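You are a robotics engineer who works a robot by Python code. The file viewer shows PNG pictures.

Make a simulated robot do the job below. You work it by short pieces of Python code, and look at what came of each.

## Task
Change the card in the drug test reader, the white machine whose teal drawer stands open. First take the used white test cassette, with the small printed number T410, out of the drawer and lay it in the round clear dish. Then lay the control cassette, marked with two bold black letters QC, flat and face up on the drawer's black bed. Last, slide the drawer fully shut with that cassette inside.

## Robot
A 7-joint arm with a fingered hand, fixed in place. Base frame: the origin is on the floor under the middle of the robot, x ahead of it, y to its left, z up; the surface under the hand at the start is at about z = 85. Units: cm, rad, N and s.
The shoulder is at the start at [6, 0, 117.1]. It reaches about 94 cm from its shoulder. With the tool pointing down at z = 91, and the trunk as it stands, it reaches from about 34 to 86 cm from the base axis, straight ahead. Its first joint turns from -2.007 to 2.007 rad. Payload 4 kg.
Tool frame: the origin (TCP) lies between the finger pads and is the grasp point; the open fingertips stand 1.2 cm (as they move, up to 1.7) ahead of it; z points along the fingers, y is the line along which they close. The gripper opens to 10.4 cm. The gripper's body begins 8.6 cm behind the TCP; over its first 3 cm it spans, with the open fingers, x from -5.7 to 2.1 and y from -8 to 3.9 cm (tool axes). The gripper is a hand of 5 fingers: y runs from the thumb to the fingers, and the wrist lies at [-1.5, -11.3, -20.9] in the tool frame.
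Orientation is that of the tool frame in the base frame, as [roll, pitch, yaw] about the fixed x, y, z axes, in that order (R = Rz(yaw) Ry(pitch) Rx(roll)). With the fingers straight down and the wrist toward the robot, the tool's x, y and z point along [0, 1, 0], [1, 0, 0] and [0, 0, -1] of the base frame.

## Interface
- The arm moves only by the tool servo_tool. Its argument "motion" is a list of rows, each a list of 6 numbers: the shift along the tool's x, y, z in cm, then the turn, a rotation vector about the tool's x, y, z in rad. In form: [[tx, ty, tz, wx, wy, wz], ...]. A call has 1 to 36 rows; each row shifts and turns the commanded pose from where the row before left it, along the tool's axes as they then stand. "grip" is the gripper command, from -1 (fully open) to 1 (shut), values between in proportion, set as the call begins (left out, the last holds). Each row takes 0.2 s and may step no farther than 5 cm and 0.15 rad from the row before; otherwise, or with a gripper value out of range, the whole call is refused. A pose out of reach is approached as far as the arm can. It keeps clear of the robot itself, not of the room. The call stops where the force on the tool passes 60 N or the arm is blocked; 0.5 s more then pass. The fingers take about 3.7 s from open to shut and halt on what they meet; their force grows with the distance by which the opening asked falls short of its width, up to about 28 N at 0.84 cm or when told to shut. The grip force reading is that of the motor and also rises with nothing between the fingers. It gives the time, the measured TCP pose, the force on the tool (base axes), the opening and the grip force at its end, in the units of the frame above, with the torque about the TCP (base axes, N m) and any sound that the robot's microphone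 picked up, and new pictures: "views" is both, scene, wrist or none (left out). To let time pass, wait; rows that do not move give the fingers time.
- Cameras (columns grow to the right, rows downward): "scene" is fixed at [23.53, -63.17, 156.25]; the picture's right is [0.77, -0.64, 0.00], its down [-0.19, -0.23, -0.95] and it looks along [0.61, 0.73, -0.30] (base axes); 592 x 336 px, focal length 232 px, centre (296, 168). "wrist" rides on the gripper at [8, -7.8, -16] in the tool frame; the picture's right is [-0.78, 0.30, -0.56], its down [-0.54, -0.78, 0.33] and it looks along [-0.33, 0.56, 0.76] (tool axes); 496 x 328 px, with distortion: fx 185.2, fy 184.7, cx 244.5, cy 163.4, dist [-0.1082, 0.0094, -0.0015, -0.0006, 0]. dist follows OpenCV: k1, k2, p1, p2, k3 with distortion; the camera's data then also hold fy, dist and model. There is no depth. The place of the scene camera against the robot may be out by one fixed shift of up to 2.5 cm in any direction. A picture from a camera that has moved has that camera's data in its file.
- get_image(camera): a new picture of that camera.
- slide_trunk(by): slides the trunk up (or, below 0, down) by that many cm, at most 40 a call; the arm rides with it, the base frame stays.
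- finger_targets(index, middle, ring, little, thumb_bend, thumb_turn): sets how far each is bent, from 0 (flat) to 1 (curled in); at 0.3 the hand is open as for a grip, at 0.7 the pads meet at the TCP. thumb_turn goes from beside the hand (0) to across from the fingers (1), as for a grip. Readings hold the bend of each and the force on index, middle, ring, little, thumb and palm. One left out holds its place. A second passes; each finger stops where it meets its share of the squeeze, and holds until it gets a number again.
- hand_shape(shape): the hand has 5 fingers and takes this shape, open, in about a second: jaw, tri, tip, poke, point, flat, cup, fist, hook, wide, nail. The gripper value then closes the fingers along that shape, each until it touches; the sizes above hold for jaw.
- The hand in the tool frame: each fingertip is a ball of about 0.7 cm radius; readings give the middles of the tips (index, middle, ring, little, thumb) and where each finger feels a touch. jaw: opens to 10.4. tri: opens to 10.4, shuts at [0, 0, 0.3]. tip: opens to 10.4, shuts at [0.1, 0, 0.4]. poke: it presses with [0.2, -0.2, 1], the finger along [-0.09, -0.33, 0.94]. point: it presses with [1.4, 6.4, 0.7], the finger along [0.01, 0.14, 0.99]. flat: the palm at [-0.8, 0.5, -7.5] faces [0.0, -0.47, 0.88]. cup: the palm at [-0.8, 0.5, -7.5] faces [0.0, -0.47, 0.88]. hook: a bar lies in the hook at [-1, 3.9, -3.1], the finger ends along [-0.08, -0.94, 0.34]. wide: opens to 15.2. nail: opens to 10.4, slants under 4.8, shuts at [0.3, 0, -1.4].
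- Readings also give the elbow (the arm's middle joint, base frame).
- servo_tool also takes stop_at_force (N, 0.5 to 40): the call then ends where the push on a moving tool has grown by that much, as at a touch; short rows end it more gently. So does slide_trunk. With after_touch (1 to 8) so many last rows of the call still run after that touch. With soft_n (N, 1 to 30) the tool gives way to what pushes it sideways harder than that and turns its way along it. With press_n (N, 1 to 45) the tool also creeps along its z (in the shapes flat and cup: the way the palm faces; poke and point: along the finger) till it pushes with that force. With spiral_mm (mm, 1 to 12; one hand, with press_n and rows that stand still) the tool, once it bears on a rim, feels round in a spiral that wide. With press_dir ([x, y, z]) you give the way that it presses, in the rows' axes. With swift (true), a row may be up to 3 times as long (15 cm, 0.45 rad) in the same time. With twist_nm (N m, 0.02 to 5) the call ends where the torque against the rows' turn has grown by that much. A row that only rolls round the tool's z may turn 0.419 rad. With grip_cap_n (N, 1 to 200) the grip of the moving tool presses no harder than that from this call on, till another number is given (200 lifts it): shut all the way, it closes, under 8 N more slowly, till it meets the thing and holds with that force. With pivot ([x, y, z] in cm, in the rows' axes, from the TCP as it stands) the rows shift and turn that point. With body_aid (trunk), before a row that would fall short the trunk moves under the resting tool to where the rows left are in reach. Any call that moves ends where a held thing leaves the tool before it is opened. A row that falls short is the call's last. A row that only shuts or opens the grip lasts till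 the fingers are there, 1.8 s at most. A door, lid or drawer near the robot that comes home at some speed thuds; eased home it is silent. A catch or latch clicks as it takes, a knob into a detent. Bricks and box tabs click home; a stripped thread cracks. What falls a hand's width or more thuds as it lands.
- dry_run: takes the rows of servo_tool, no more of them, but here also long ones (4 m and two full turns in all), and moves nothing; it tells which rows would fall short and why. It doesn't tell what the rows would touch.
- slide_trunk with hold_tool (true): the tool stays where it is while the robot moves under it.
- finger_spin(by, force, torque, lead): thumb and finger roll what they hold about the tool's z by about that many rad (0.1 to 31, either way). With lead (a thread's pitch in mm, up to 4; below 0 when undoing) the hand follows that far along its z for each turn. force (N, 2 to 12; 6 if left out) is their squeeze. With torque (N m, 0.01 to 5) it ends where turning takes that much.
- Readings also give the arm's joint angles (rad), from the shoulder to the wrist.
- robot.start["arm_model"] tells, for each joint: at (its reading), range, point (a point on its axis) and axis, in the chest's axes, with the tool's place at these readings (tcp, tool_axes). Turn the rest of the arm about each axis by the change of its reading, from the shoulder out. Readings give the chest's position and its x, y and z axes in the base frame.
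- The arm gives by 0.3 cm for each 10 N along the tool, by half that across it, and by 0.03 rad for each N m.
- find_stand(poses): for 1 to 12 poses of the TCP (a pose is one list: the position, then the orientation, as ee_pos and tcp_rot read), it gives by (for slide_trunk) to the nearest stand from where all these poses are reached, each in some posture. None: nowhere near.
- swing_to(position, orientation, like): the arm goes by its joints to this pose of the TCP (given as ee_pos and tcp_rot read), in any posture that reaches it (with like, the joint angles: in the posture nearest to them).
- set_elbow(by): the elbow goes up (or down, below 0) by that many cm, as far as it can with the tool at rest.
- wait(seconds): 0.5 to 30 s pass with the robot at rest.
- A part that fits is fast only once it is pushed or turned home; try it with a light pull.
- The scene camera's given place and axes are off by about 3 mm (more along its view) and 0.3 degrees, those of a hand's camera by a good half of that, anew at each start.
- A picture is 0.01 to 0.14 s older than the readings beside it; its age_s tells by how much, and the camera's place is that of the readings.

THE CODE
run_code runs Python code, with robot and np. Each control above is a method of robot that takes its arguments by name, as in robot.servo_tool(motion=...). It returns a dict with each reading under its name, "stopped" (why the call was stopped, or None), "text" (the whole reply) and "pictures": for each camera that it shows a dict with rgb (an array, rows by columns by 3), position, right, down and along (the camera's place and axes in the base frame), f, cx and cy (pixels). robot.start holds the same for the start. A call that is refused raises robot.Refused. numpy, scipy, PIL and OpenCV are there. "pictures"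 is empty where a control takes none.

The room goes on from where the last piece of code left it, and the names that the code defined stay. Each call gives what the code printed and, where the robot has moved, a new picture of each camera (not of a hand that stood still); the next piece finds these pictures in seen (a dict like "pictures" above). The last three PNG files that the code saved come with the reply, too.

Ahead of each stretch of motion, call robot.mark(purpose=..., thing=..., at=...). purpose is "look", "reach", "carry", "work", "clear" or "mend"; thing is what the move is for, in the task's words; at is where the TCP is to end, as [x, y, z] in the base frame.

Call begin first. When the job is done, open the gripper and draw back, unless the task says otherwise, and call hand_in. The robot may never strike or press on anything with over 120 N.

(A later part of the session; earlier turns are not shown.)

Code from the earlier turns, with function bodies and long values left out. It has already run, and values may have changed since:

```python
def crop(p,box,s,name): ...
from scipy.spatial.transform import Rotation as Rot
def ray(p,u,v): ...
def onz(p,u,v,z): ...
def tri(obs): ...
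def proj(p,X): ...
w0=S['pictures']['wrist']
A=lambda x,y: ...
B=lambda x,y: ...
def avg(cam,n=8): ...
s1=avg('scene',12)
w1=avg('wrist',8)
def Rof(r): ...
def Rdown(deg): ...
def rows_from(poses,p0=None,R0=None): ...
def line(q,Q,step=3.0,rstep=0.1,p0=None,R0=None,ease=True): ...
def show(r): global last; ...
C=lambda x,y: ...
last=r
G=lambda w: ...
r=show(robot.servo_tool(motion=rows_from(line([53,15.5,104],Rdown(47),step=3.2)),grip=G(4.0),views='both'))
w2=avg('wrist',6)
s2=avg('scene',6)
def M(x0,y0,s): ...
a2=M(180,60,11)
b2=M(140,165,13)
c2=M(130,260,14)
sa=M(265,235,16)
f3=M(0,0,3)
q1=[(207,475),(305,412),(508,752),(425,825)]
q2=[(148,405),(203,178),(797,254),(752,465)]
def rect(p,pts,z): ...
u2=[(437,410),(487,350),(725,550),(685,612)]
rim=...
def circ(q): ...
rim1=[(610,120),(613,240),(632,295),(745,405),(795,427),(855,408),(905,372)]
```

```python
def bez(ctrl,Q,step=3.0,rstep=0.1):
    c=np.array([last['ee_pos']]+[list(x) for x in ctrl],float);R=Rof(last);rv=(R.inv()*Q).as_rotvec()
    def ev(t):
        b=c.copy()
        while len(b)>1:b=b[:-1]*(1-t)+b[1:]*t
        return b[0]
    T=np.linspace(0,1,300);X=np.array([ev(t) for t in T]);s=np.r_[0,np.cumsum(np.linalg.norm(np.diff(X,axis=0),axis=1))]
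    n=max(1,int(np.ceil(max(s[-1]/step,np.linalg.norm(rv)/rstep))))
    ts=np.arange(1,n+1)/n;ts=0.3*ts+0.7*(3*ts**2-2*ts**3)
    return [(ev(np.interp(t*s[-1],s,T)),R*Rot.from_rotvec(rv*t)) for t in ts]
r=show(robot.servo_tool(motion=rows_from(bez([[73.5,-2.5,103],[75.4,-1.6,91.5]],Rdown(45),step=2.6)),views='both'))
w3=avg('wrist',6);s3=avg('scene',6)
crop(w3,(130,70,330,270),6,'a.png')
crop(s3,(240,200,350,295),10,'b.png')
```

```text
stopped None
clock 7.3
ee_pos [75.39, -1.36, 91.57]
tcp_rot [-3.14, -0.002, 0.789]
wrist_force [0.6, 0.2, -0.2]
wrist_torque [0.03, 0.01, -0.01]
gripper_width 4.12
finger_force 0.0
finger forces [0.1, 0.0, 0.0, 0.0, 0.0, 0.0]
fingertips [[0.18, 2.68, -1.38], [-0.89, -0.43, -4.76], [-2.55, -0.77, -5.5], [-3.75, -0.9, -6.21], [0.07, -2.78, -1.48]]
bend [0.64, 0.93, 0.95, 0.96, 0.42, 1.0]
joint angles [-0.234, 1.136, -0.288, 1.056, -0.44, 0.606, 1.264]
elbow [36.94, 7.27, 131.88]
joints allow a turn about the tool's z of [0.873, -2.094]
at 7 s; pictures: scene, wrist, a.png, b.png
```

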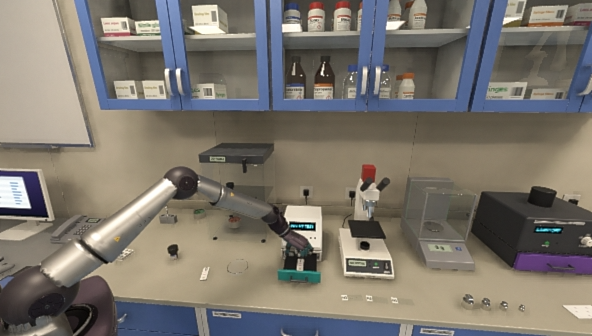

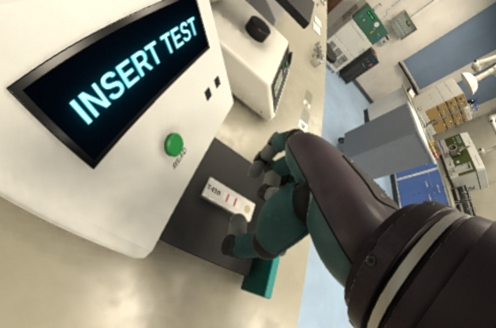

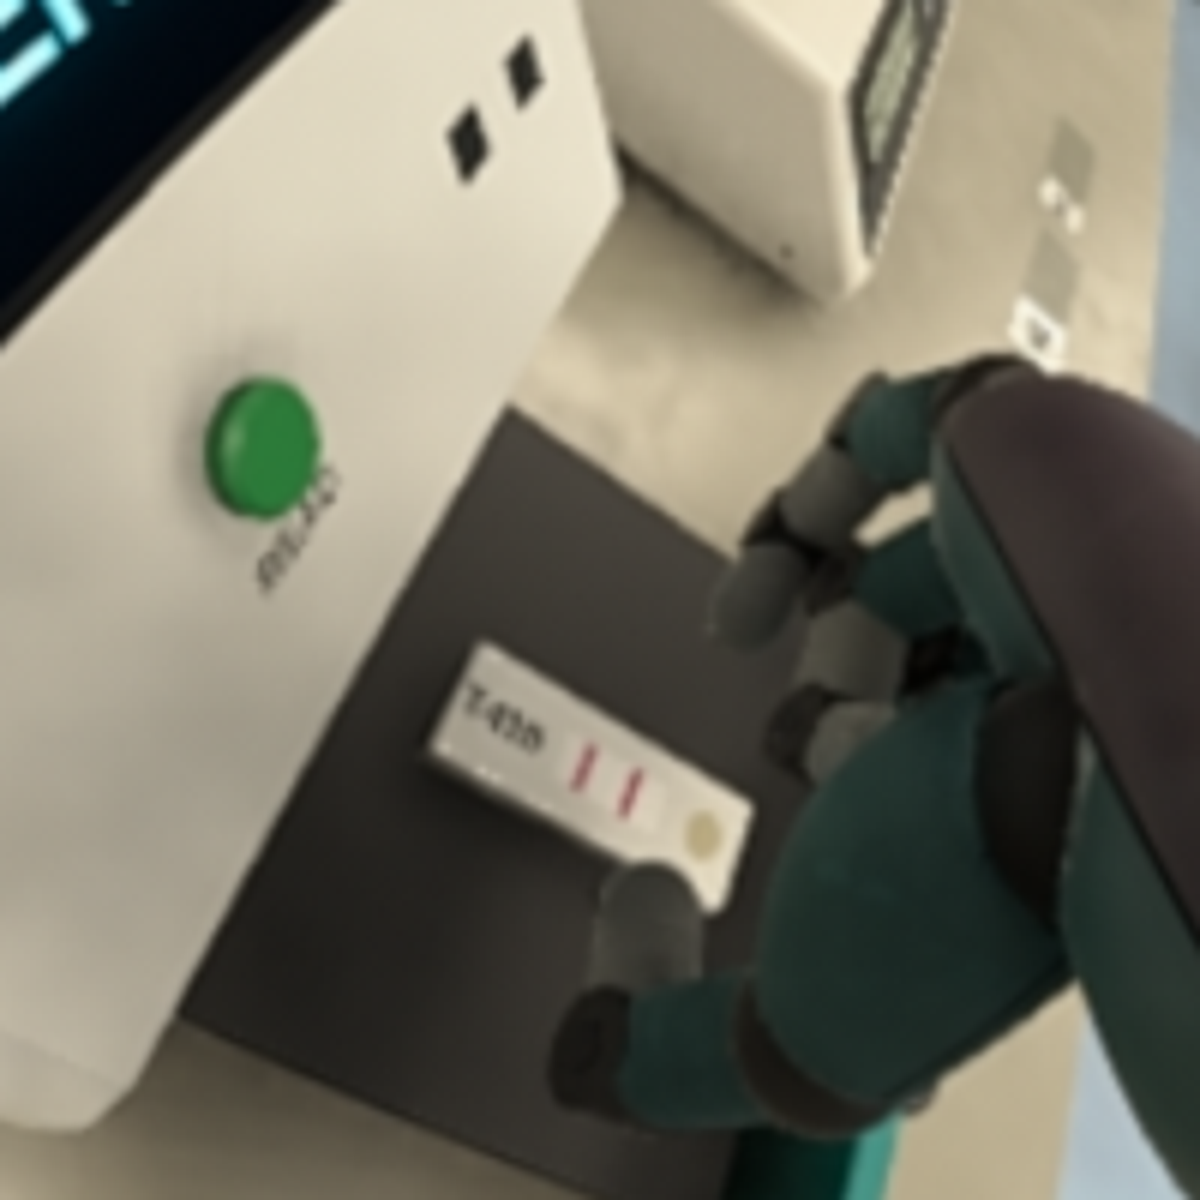

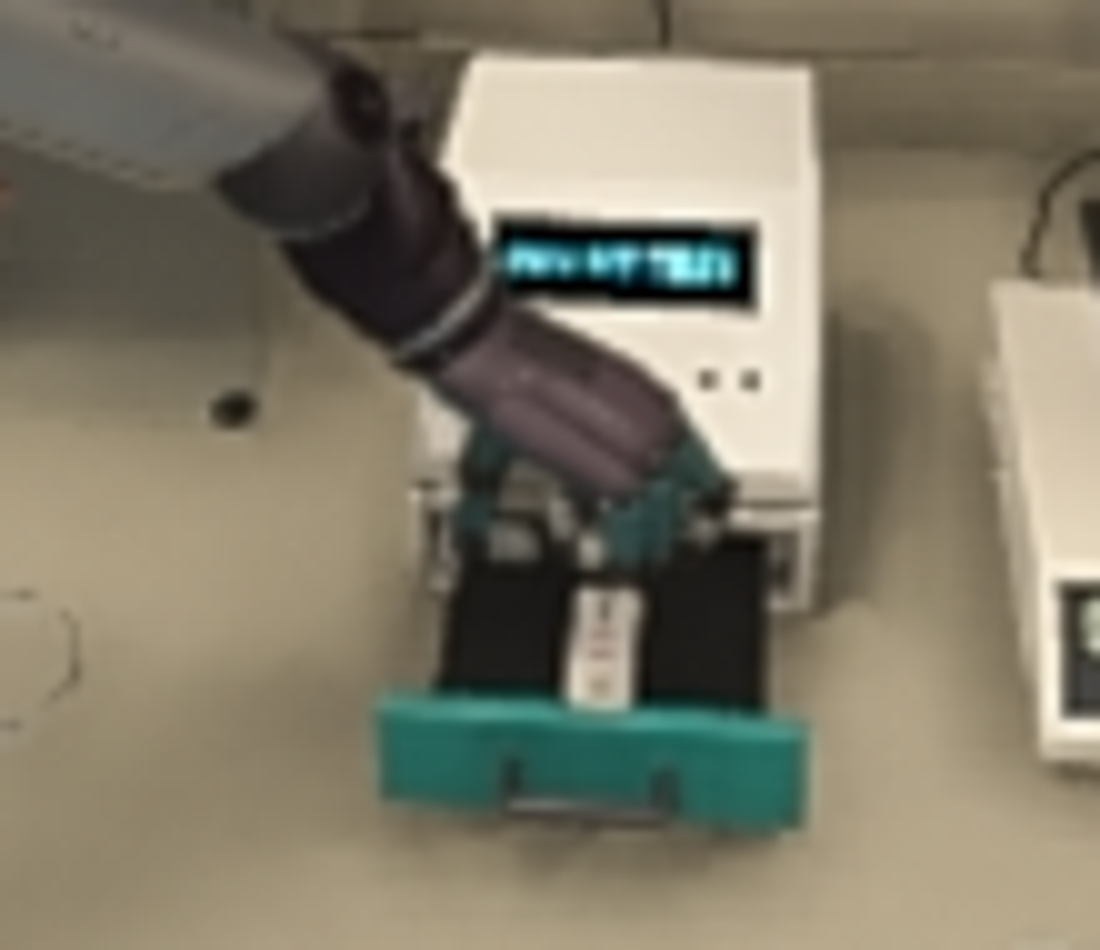

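```python
a3=M(130,70,6)
u3=[(426,745),(481,638),(755,805),(716,918)]
for u,v in zip(u2,u3): print(tri([(w2,*a2(*u)),(w3,*a3(*v))]))
print('well',tri([(w2,*a2(672,553)),(w3,*a3(703,836))]),'txt',tri([(w2,*a2(503,415)),(w3,*a3(503,720))]))
for z in (88.4,88.7,89,89.3): rect(w3,[a3(*v) for v in u3],z)
print('btn',tri([(w2,*f3(648,184)),(w3,*a3(264,448))]))
def T(r,v): return np.array(r['ee_pos'])+Rof(r).apply(v)
tips=np.array([T(last,v) for v in last['fingertips']]);print(tips)
print((proj(w3,tips)+.5-[130,70])*6)
print((proj(s3,tips)+.5-[240,200])*10)
# bed edges
for z in (88,88.3,88.6):
    for p,m,pts in ((w2,a2,[(482,183),(840,500),(222,520),(665,860)]),(w3,a3,[(510,403),(735,560),(180,1017),(590,1198)])):
        q=np.array([onz(p,*m(*v),z) for v in pts]);print(z,((q[:,0]+q[:,1])*.7071).round(2),((q[:,0]-q[:,1])*.7071).round(2))
```

```text
(array([77.4 ,  1.38, 88.43]), [0.14, 0.14])
(array([79.05, -0.32, 88.63]), [0.09, 0.09])
(array([74.12, -5.33, 88.55]), [0.07, 0.07])
(array([72.34, -3.34, 88.63]), [0.06, 0.06])
well (array([73.96, -3.72, 88.55]), [0.11, 0.11]) txt (array([77.43, -0.3 , 88.46]), [0.1, 0.1])
z 88.4 c [75.69 -2.1  88.4 ] sides [6.99 2.45 7.05 2.66] ang 44.3
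z 88.7 c [75.69 -1.92 88.7 ] sides [6.88 2.41 6.94 2.62] ang 44.3
z 89 c [75.69 -1.74 89.  ] sides [6.77 2.38 6.83 2.58] ang 44.3
z 89.3 c [75.69 -1.55 89.3 ] sides [6.66 2.34 6.72 2.54] ang 44.3
btn (array([80.42,  5.42, 95.96]), [0.09, 0.09])
[[77.41829796 -3.12397036 92.94608719]
 [74.45646986 -1.70072608 96.32888928]
 [73.04542286 -2.64107409 97.06610837]
 [72.10750561 -3.40286389 97.77391309]
 [73.46607787  0.64456907 93.05456273]]
[[ 745.80703555  622.31558508]
 [ 886.41964867  768.84737656]
 [1001.63953839  834.41097057]
 [1095.91616458  872.20953764]
 [ 655.73607375  917.66674959]]
[[633.92716088 566.41431606]
 [556.79801759 509.44303248]
 [544.59810741 519.74631167]
 [538.40680468 523.84304397]
 [502.44683981 558.52115796]]
88 [58.2  46.57 57.92 46.46] [61.48 61.17 47.6  47.65]
88 [57.21 50.75 57.11 49.08] [61.73 61.76 47.98 47.92]
88.3 [58.18 46.66 57.9  46.55] [61.08 60.77 47.33 47.38]
88.3 [57.26 50.89 57.15 49.25] [61.49 61.53 47.96 47.9 ]
88.6 [58.16 46.75 57.88 46.64] [60.67 60.37 47.05 47.11]
88.6 [57.31 51.04 57.2  49.42] [61.26 61.3  47.94 47.88]
at 7 s; pictures: none, as the robot has not moved
```

```python
robot.mark(purpose='reach',thing='used test cassette T410',at=[75.58,-2.15,87.3])
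Q=Rdown(44.7)
r=show(robot.servo_tool(motion=rows_from(bez([[75.58,-2.15,90.5],[75.58,-2.15,87.75]],Q,step=0.8)),grip=G(3.6),stop_at_force=3,views='wrist'))
crop(r['pictures']['wrist'],(180,120,320,260),8,'a.png')
```

```text
stopped None
clock 9.4
ee_pos [75.79, -2.2, 87.61]
tcp_rot [-3.141, -0.002, 0.782]
wrist_force [0.4, -0.1, -0.7]
wrist_torque [-0.01, 0.0, -0.01]
gripper_width 3.62
finger_force 0.2
finger forces [0.1, 0.0, 0.0, 0.0, 0.0, 0.1]
fingertips [[0.2, 2.53, -1.39], [-0.89, -0.43, -4.76], [-2.55, -0.77, -5.5], [-3.62, -0.75, -6.27], [0.19, -2.61, -1.47]]
bend [0.67, 0.93, 0.95, 0.96, 0.47, 1.0]
joint angles [-0.225, 1.22, -0.304, 1.018, -0.435, 0.569, 1.293]
elbow [38.03, 7.25, 129.05]
joints allow a turn about the tool's z of [0.698, -2.094]
at 9 s; pictures: scene, wrist, a.png
```

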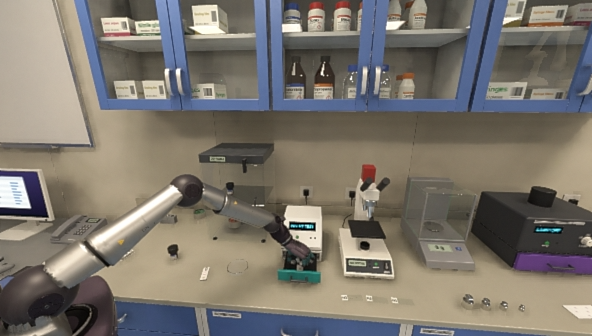

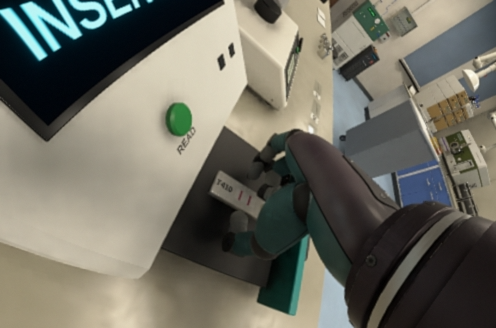

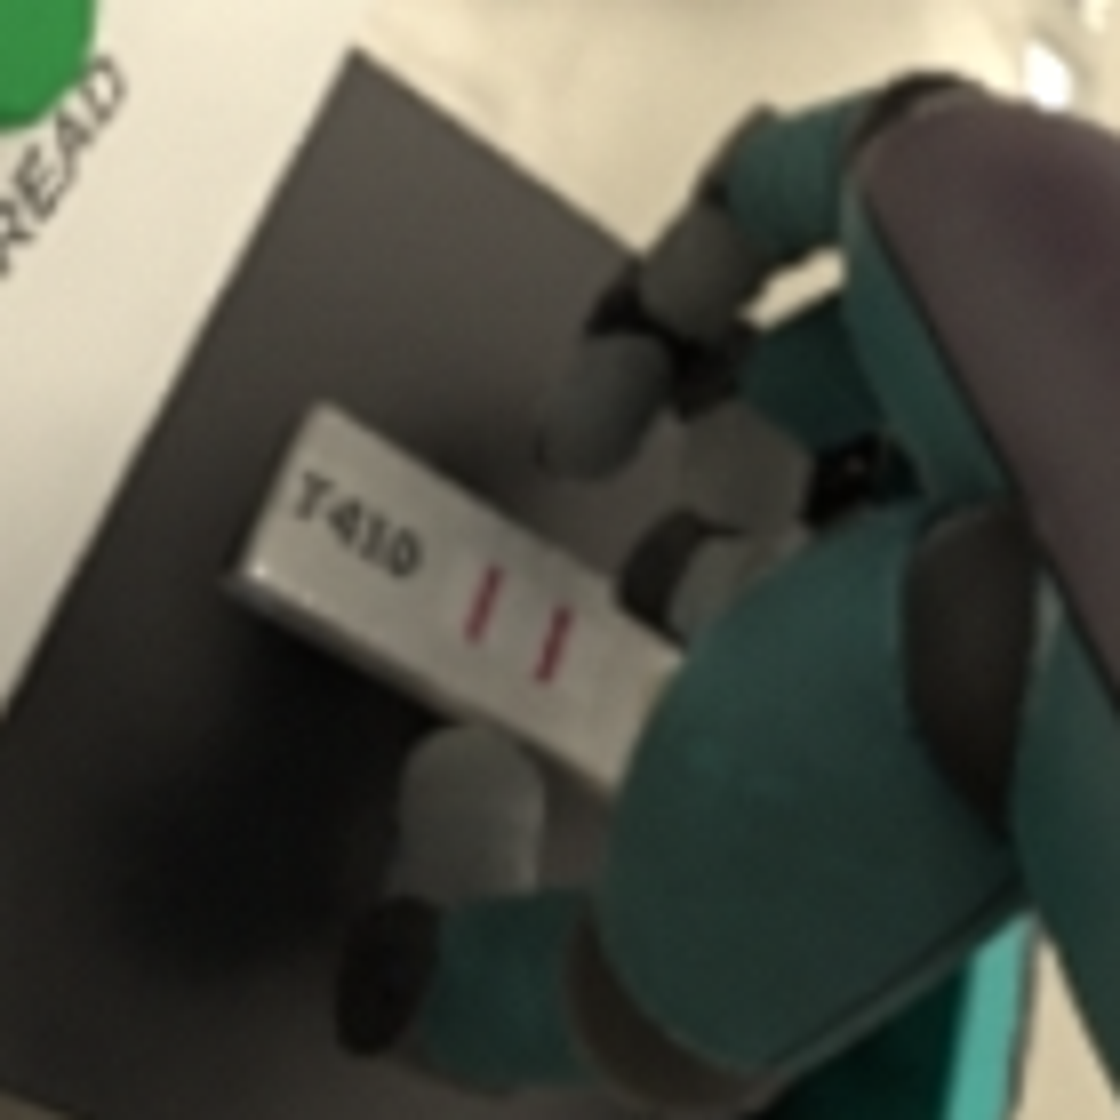

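```python
w4=r['pictures']['wrist'];a4=M(180,120,8)
print(tri([(w3,*a3(426,745)),(w4,*a4(232,568)),(w2,*a2(437,410))]),tri([(w3,*a3(481,638)),(w4,*a4(320,398)),(w2,*a2(487,350))]))
def tool(r,X): return Rof(r).inv().apply(np.array(X)-r['ee_pos'])
print([tool(last,onz(w4,*a4(*v),88.6)).round(2) for v in [(232,568),(320,398),(680,657),(618,780)]])
Z=[0,0,0,0,0,0]
r=show(robot.servo_tool(motion=[Z]*4,press_n=3,views='wrist'))
print(r['text'][-400:])
crop(r['pictures']['wrist'],(180,120,320,260),8,'a.png')
```

```text
(array([77.34,  1.45, 88.5 ]), [0.17, 0.07, 0.13]) (array([78.98, -0.24, 88.7 ]), [0.12, 0.07, 0.08])
[array([ 3.71, -1.62, -0.98]), array([ 3.61,  0.83, -0.98]), array([-2.34,  0.43, -0.99]), array([-1.93, -1.52, -0.99])]
stopped None
clock 10.7
ee_pos [75.64, -2.16, 87.16]
tcp_rot [-3.14, -0.001, 0.776]
wrist_force [0.0, -0.5, 0.9]
wrist_torque [0.0, -0.02, 0.02]
gripper_width 3.62
finger_force 0.1
finger forces [0.1, 0.1, 0.1, 0.0, 0.0, 0.0]
fingertips [[0.2, 2.53, -1.39], [-0.89, -0.43, -4.76], [-2.55, -0.77, -5.5], [-3.62, -0.75, -6.27], [0.19, -2.61, -1.47]]
bend [0.67, 0.93, 0.95, 0.96, 0.47, 1.0]
joint angles [-0.229, 1.232, -0.309, 1.009, -0.433, 0.572, 1.304]
elbow [38.35, 7.72, 128.52]
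mean force [0.18, 0.03, 0.28]
joints allow a turn about the tool's z of [0.698, -2.094]
.89, -0.43, -4.76], [-2.55, -0.77, -5.5], [-3.62, -0.75, -6.27], [0.19, -2.61, -1.47]]
joint angles: [-0.229, 1.232, -0.309, 1.009, -0.433, 0.572, 1.304]
elbow: [38.35, 7.72, 128.52]
joints allow a turn about the tool's z of: [0.698, -2.094]
trunk travel left (down, up): [-75.1, 23.9]
chest position: [0.34, 0.14, 117.05]
chest axes: [[1.0, 0.0, -0.0023], [0.0, 1.0, -0.0009], [0.0023, 0.0009, 1.0]]
at 11 s; pictures: scene, wrist, a.png
```

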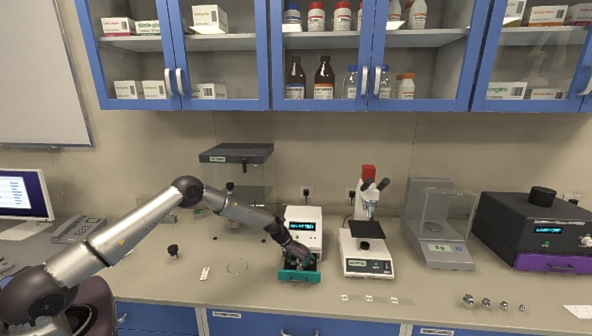

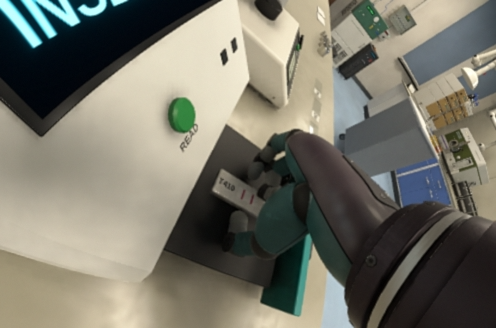

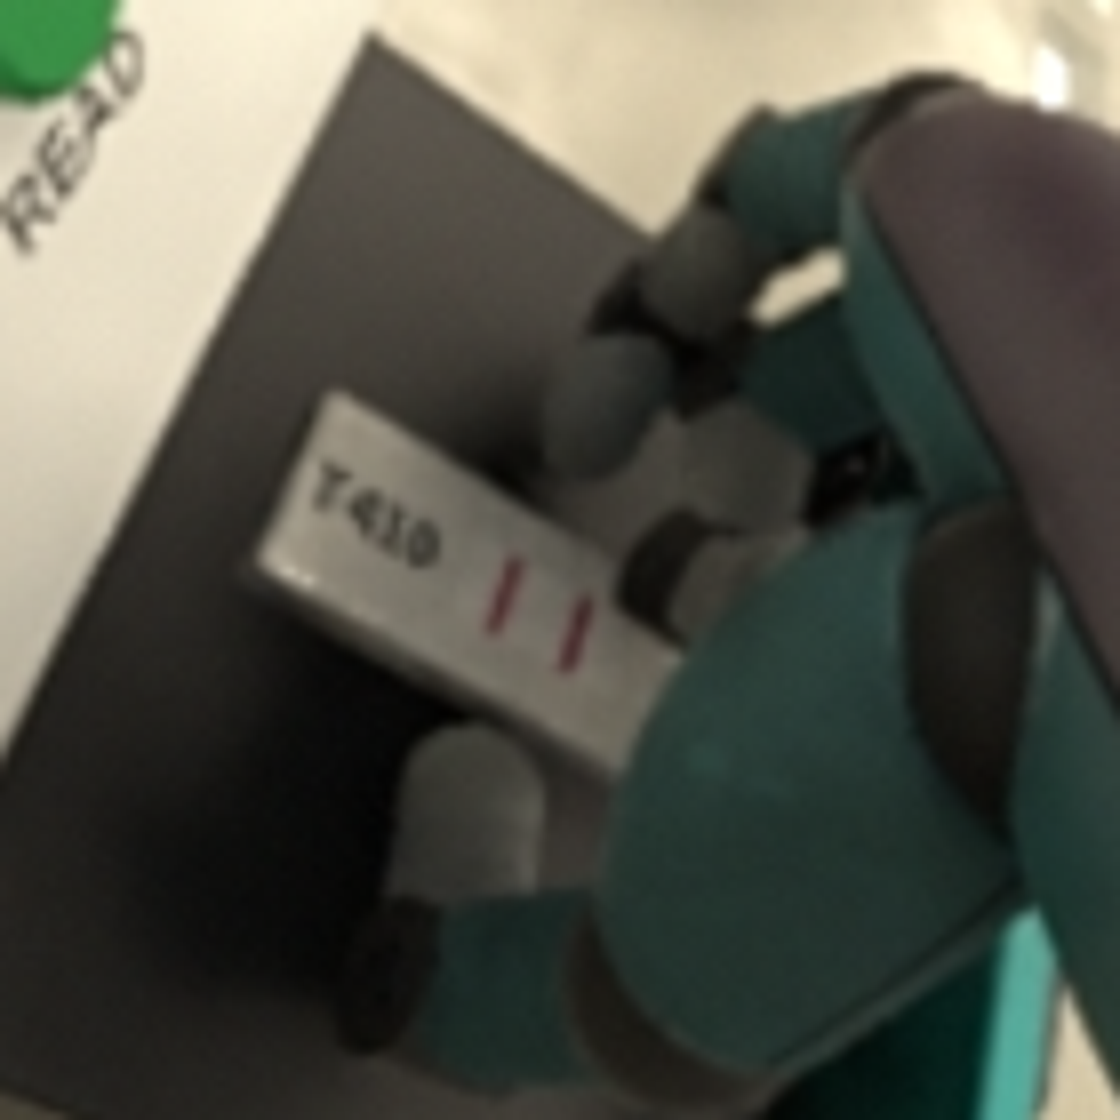

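```python
r=show(robot.servo_tool(motion=[Z]*5,press_n=3,views='wrist'))
crop(r['pictures']['wrist'],(180,120,320,260),8,'a.png')
```

```text
stopped None
clock 12.1
ee_pos [75.81, -2.18, 86.91]
tcp_rot [-3.141, -0.003, 0.776]
wrist_force [0.5, 0.6, 3.9]
wrist_torque [-0.02, -0.1, -0.01]
gripper_width 3.61
finger_force 0.1
finger forces [3.4, 0.0, 0.0, 0.0, 0.5, 0.0]
fingertips [[0.2, 2.53, -1.39], [-0.89, -0.43, -4.76], [-2.55, -0.77, -5.5], [-3.62, -0.75, -6.27], [0.19, -2.61, -1.47]]
bend [0.68, 0.93, 0.95, 0.96, 0.47, 1.0]
joint angles [-0.229, 1.241, -0.312, 1.004, -0.433, 0.567, 1.309]
elbow [38.35, 7.32, 128.44]
mean force [-0.01, -0.13, 1.8]
touch [[0.52, 2.11, -0.7], None, None, None, [0.11, -2.61, -0.74]]
joints allow a turn about the tool's z of [0.698, -1.92]
at 12 s; pictures: scene, wrist, a.png
```

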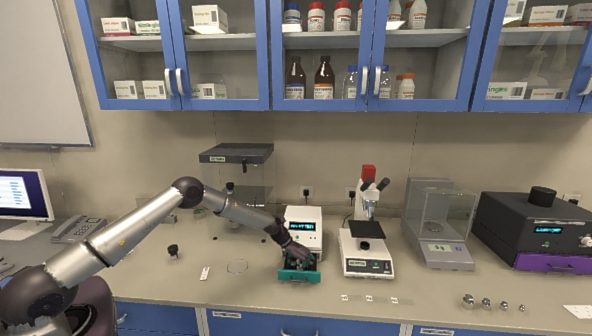

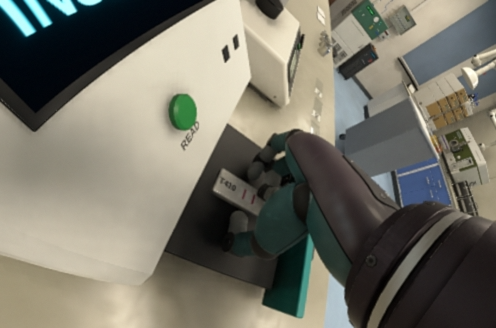

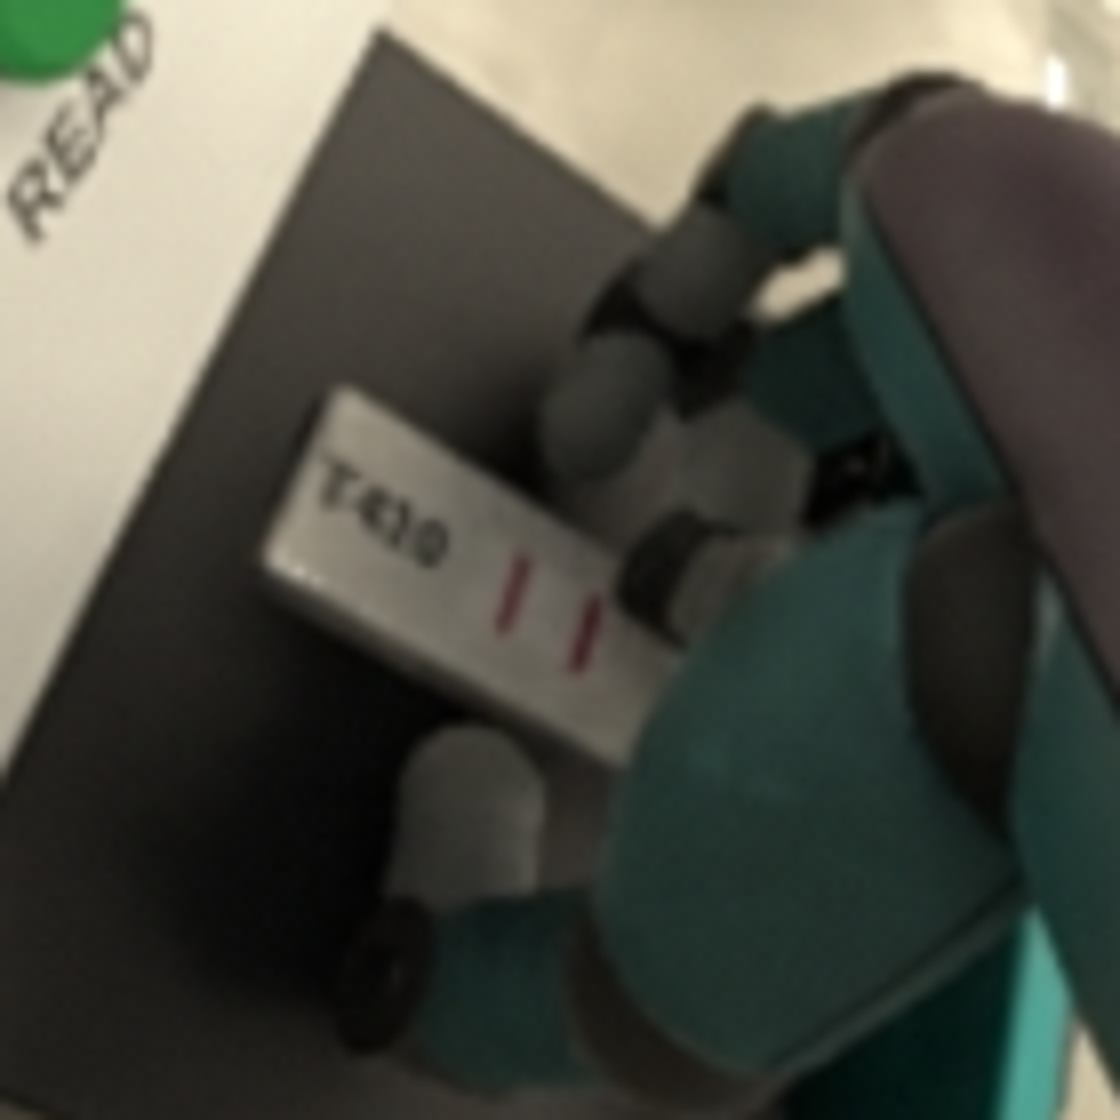

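```python
r=show(robot.servo_tool(motion=[Z]*8,grip=1,grip_cap_n=5,press_n=3,views='wrist'))
crop(r['pictures']['wrist'],(180,120,320,260),8,'a.png')
```

```text
stopped None
clock 14.6
ee_pos [75.78, -2.15, 86.93]
tcp_rot [-3.141, -0.003, 0.776]
wrist_force [-0.1, 0.3, 2.5]
wrist_torque [-0.02, -0.08, 0.02]
gripper_width 2.05
finger_force 4.9
finger forces [9.1, 0.1, 0.0, 0.0, 7.4, 0.0]
fingertips [[0.28, 1.65, -1.42], [-0.82, -0.31, -5.66], [-2.49, -0.54, -6.41], [-3.62, -0.64, -6.9], [0.32, -1.92, -1.51]]
bend [0.72, 1.0, 1.0, 1.0, 0.5, 1.0]
joint angles [-0.229, 1.241, -0.312, 1.005, -0.433, 0.565, 1.307]
elbow [38.24, 7.39, 128.26]
mean force [0.07, 0.38, 3.02]
touch [[0.17, 1.26, -0.93], None, None, None, [0.21, -1.42, -1.21]]
joints allow a turn about the tool's z of [0.698, -1.92]
at 15 s; pictures: scene, wrist, a.png
```

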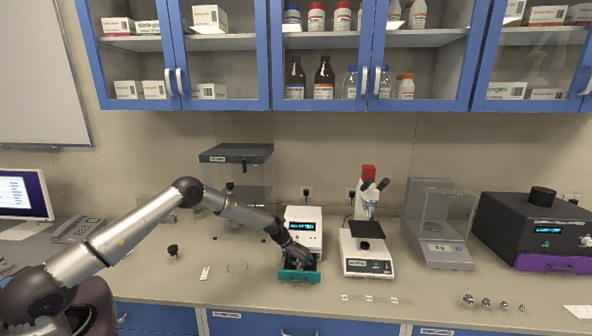

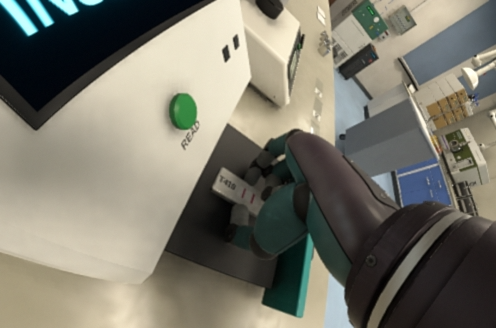

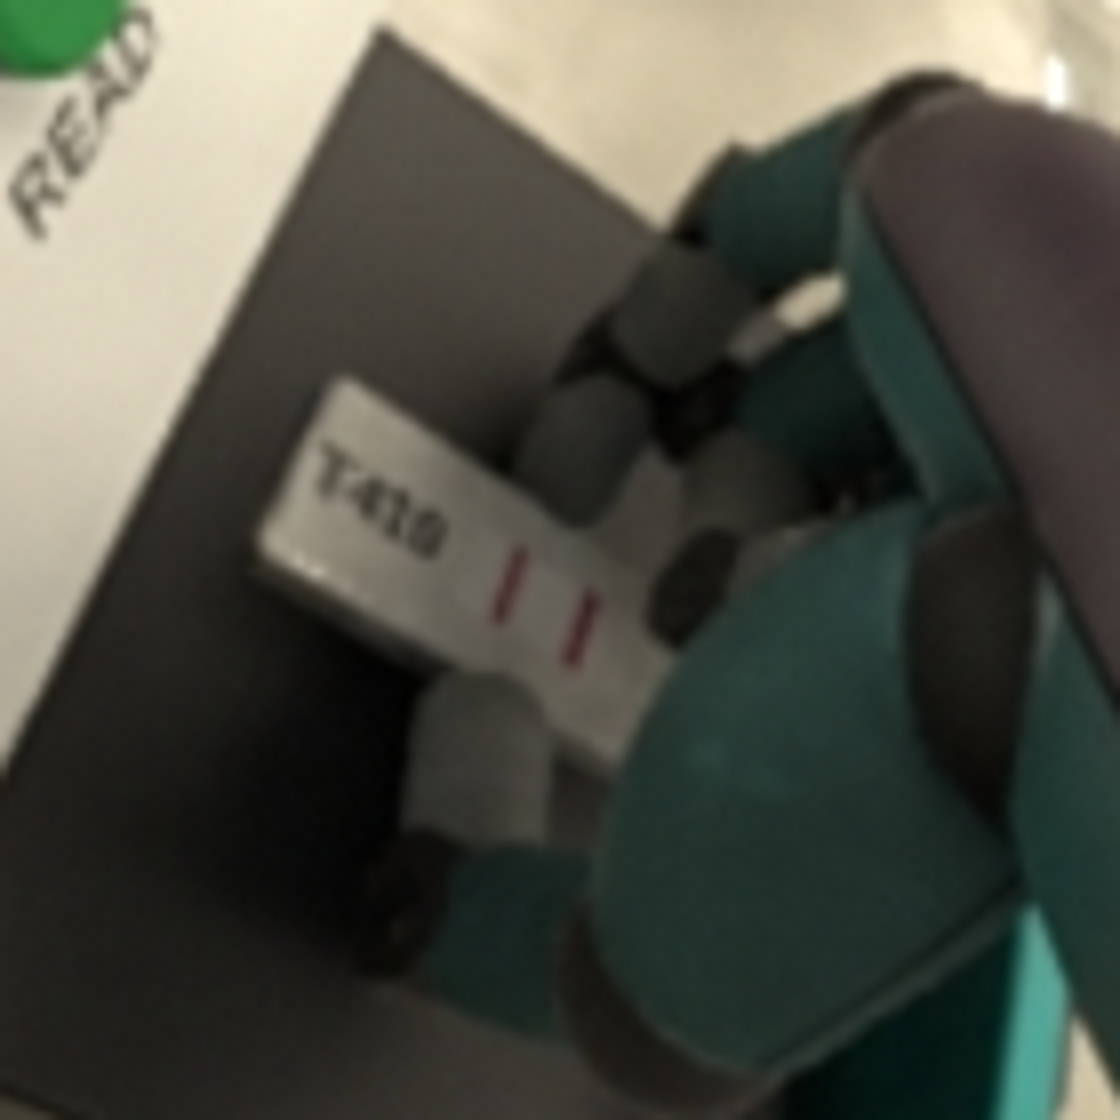

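```python
wg=r['pictures']['wrist'];rg=r
robot.mark(purpose='carry',thing='used test cassette T410',at=[56,16.2,84.6])
r=show(robot.servo_tool(motion=[[0,0,-0.8,0,0,0]]*6,views='both'))
w5=avg('wrist',6)
crop(w5,(180,120,320,260),8,'a.png');crop(avg('scene',4),(260,225,340,295),12,'b.png')
```

```text
stopped None
clock 16.3
ee_pos [75.66, -2.19, 91.56]
tcp_rot [-3.14, -0.001, 0.776]
wrist_force [0.9, -0.1, 0.1]
wrist_torque [0.01, 0.01, 0.0]
gripper_width 2.01
finger_force 4.8
finger forces [5.0, 0.1, 0.0, 0.0, 4.9, 0.1]
fingertips [[0.28, 1.65, -1.42], [-0.82, -0.31, -5.66], [-2.49, -0.54, -6.41], [-3.62, -0.64, -6.9], [0.19, -1.93, -1.53]]
bend [0.72, 1.0, 1.0, 1.0, 0.5, 1.0]
joint angles [-0.225, 1.145, -0.297, 1.037, -0.421, 0.62, 1.253]
elbow [37.2, 6.93, 131.52]
touch [[0.09, 1.22, -1.16], None, None, None, [0.16, -1.26, -1.26]]
joints allow a turn about the tool's z of [0.873, -2.094]
at 16 s; pictures: scene, wrist, a.png, b.png
```

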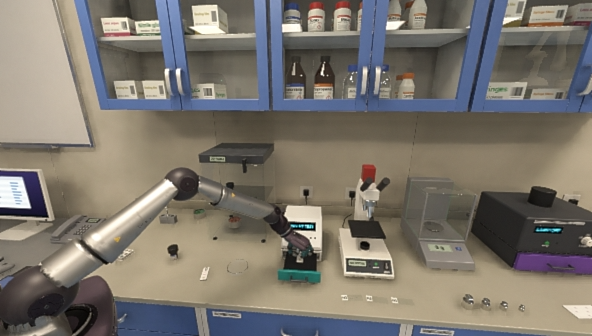

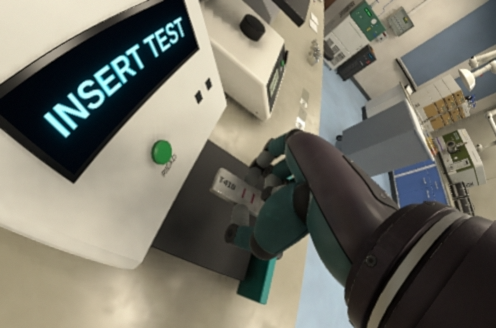

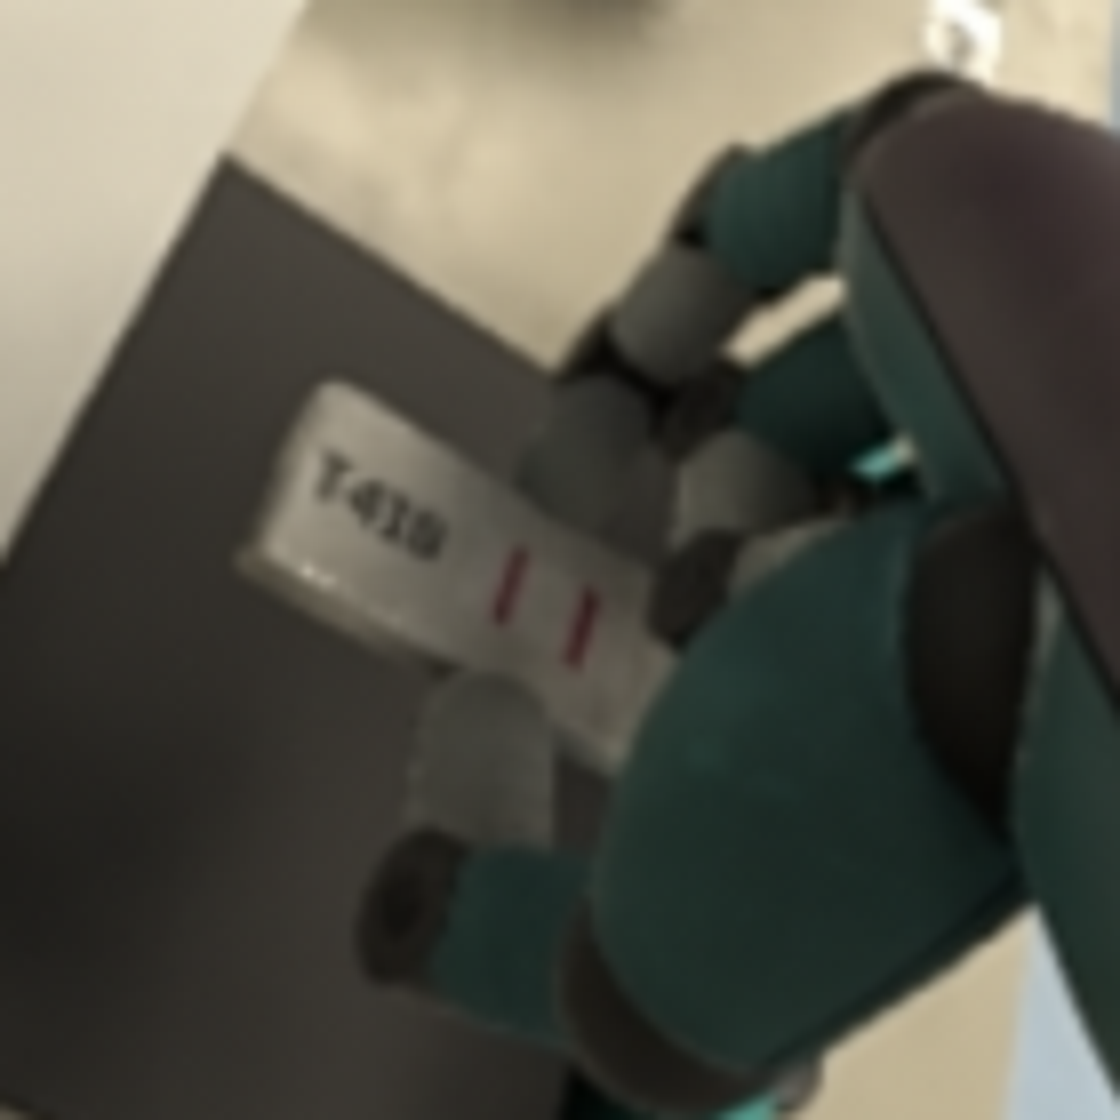

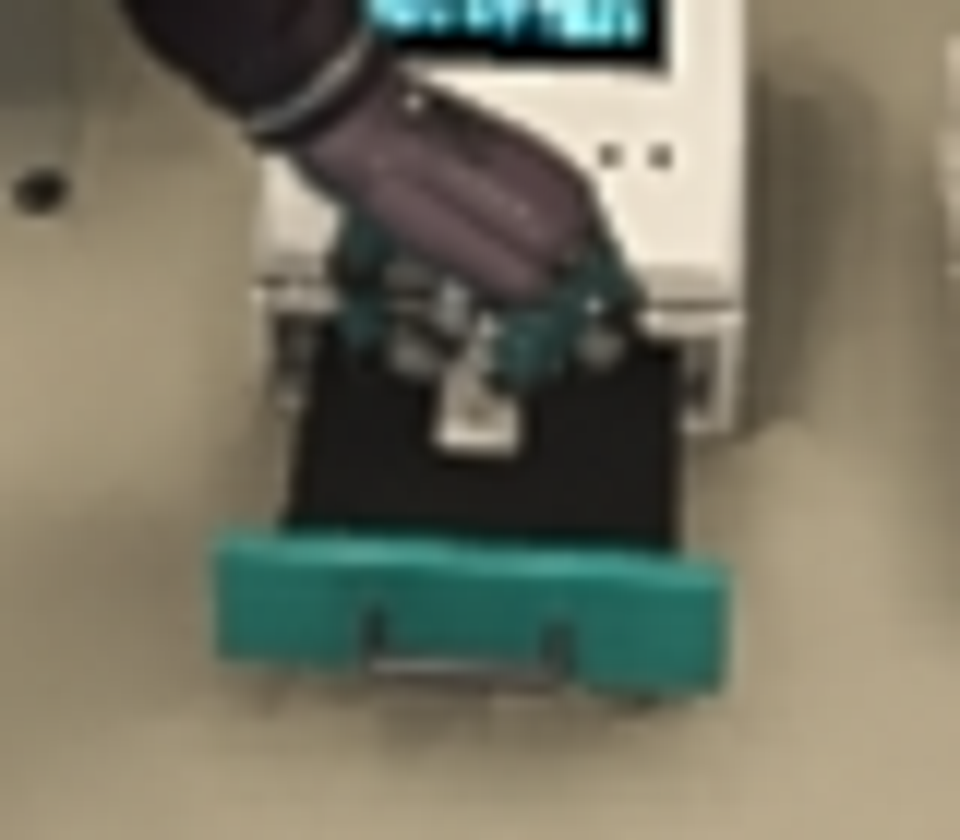

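```python
def toolray(r,p,u,v):
    o,d=ray(p,u,v);return tool(r,o),Rof(r).inv().apply(d)
def ontool(r,p,uv,ax,val):
    o,d=toolray(r,p,*uv);return (o+d*(val-o[ax])/d[ax]).round(2)
for z in (-1.3,-1.5):
    print([ontool(last,w5,a4(*v),2,z) for v in [(256,545),(337,375),(650,570),(622,758),(510,585),(582,630)]])
for n,v in dict(thtip=(490,735),thbase=(480,835),thkn=(430,905),thkn2=(470,920),thprox=(620,950),ixtip=(570,470),ixkn=(605,370),ixmid=(680,315),ixkn2=(730,210)).items():
    print(n,[ontool(last,w5,a4(*v),0,x) for x in (0,0.3,0.6)])
crop(s2,(195,195,255,245),18,'a.png')
crop(s3,(275,230,325,270),22,'b.png')
```

```text
[array([ 3.76, -1.28, -1.3 ]), array([ 3.73,  1.13, -1.3 ]), array([-1.22,  1.21, -1.3 ]), array([-1.59, -1.29, -1.3 ]), array([ 0.64, -0.05, -1.3 ]), array([-0.51, -0.06, -1.3 ])]
[array([ 3.82, -1.36, -1.5 ]), array([ 3.79,  1.01, -1.5 ]), array([-1.09,  1.09, -1.5 ]), array([-1.46, -1.38, -1.5 ]), array([ 0.74, -0.15, -1.5 ]), array([-0.39, -0.17, -1.5 ])]
thtip [array([ 0.  , -1.67, -0.83]), array([ 0.3, -1.9, -1.4]), array([ 0.6 , -2.13, -1.96])]
thbase [array([ 0.  , -3.  , -1.37]), array([ 0.3 , -3.18, -1.92]), array([ 0.6 , -3.35, -2.46])]
thkn [array([ 0.  , -3.8 , -0.78]), array([ 0.3 , -3.94, -1.34]), array([ 0.6 , -4.09, -1.91])]
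thkn2 [array([ 0.  , -4.01, -1.75]), array([ 0.3 , -4.15, -2.28]), array([ 0.6 , -4.29, -2.81])]
thprox [array([ 0.  , -4.4 , -4.56]), array([ 0.3 , -4.52, -4.99]), array([ 0.6 , -4.65, -5.41])]
ixtip [array([ 0.  ,  2.29, -0.59]), array([ 0.3 ,  1.92, -1.17]), array([ 0.6 ,  1.54, -1.74])]
ixkn [array([ 0.  ,  4.  , -0.63]), array([ 0.3 ,  3.57, -1.2 ]), array([ 0.6 ,  3.13, -1.77])]
ixmid [array([ 0.  ,  4.31, -2.18]), array([ 0.3 ,  3.86, -2.69]), array([ 0.6 ,  3.41, -3.21])]
ixkn2 [array([ 0.  ,  6.  , -2.65]), array([ 0.3 ,  5.49, -3.15]), array([ 0.6 ,  4.98, -3.64])]
at 16 s; pictures: a.png, b.png
```

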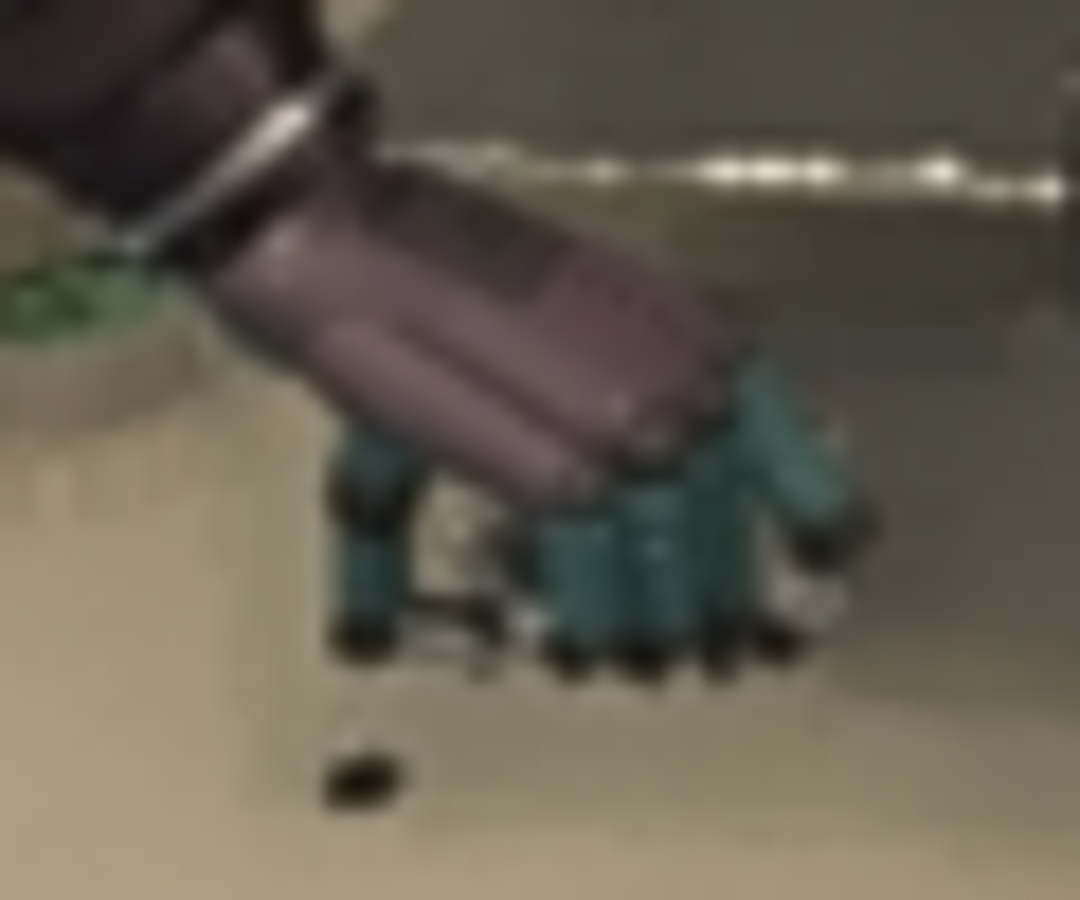

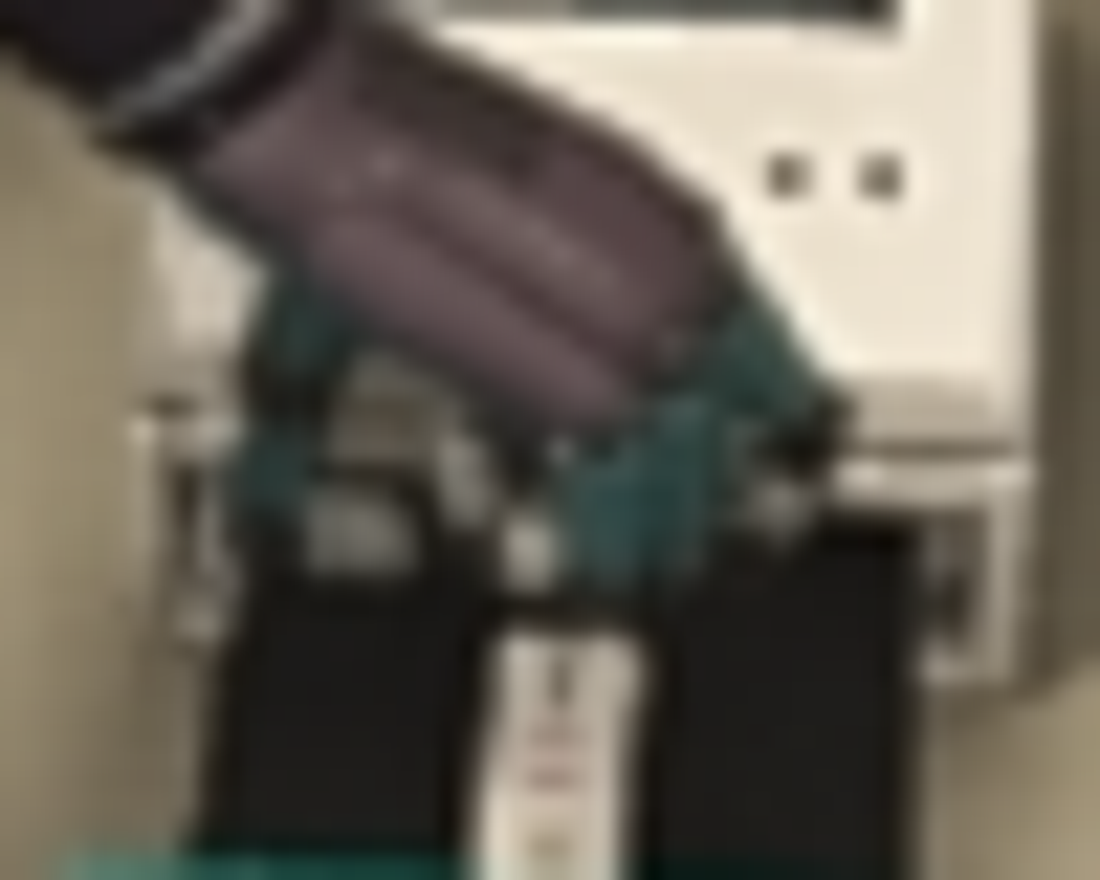

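```python
Qd=Rdown(55)*Rot.from_rotvec([np.radians(4),0,0])
print(Qd.apply([0,-1,0]))
cas=np.array([0.3,-0.15,-0.72])
dish=np.array([56.03,16.42])
tgt=np.r_[dish,88.3]-Qd.apply(cas);print(tgt)
r=show(robot.servo_tool(motion=rows_from(bez([[71,1.5,94],[57,15,94.5],tgt],Qd,step=2.2)),views='both'))
w6=avg('wrist',6);s6=avg('scene',6)
crop(w6,(160,120,320,280),7,'a.png');crop(s6,(195,225,265,285),14,'b.png')
```

```text
[-0.81715663  0.57217923  0.06975647]
[55.93935893 16.11723518 87.57129041]
stopped None
clock 19.5
ee_pos [55.91, 16.14, 87.52]
tcp_rot [-3.075, 0.002, 0.962]
wrist_force [-0.3, 1.0, 0.2]
wrist_torque [-0.03, 0.02, 0.0]
gripper_width 2.03
finger_force 5.4
finger forces [5.0, 0.1, 0.0, 0.0, 4.9, 0.0]
fingertips [[0.28, 1.65, -1.42], [-0.82, -0.31, -5.66], [-2.49, -0.54, -6.41], [-3.62, -0.64, -6.9], [0.19, -1.93, -1.53]]
bend [0.72, 1.0, 1.0, 1.0, 0.5, 1.0]
joint angles [-0.801, 0.955, -0.45, 1.696, -0.513, 0.349, 1.648]
elbow [25.58, 20.29, 137.2]
touch [[0.05, 1.18, -1.2], None, None, None, [0.12, -1.26, -1.41]]
joints allow a turn about the tool's z of [2.269, -6.283]
at 19 s; pictures: scene, wrist, a.png, b.png
```

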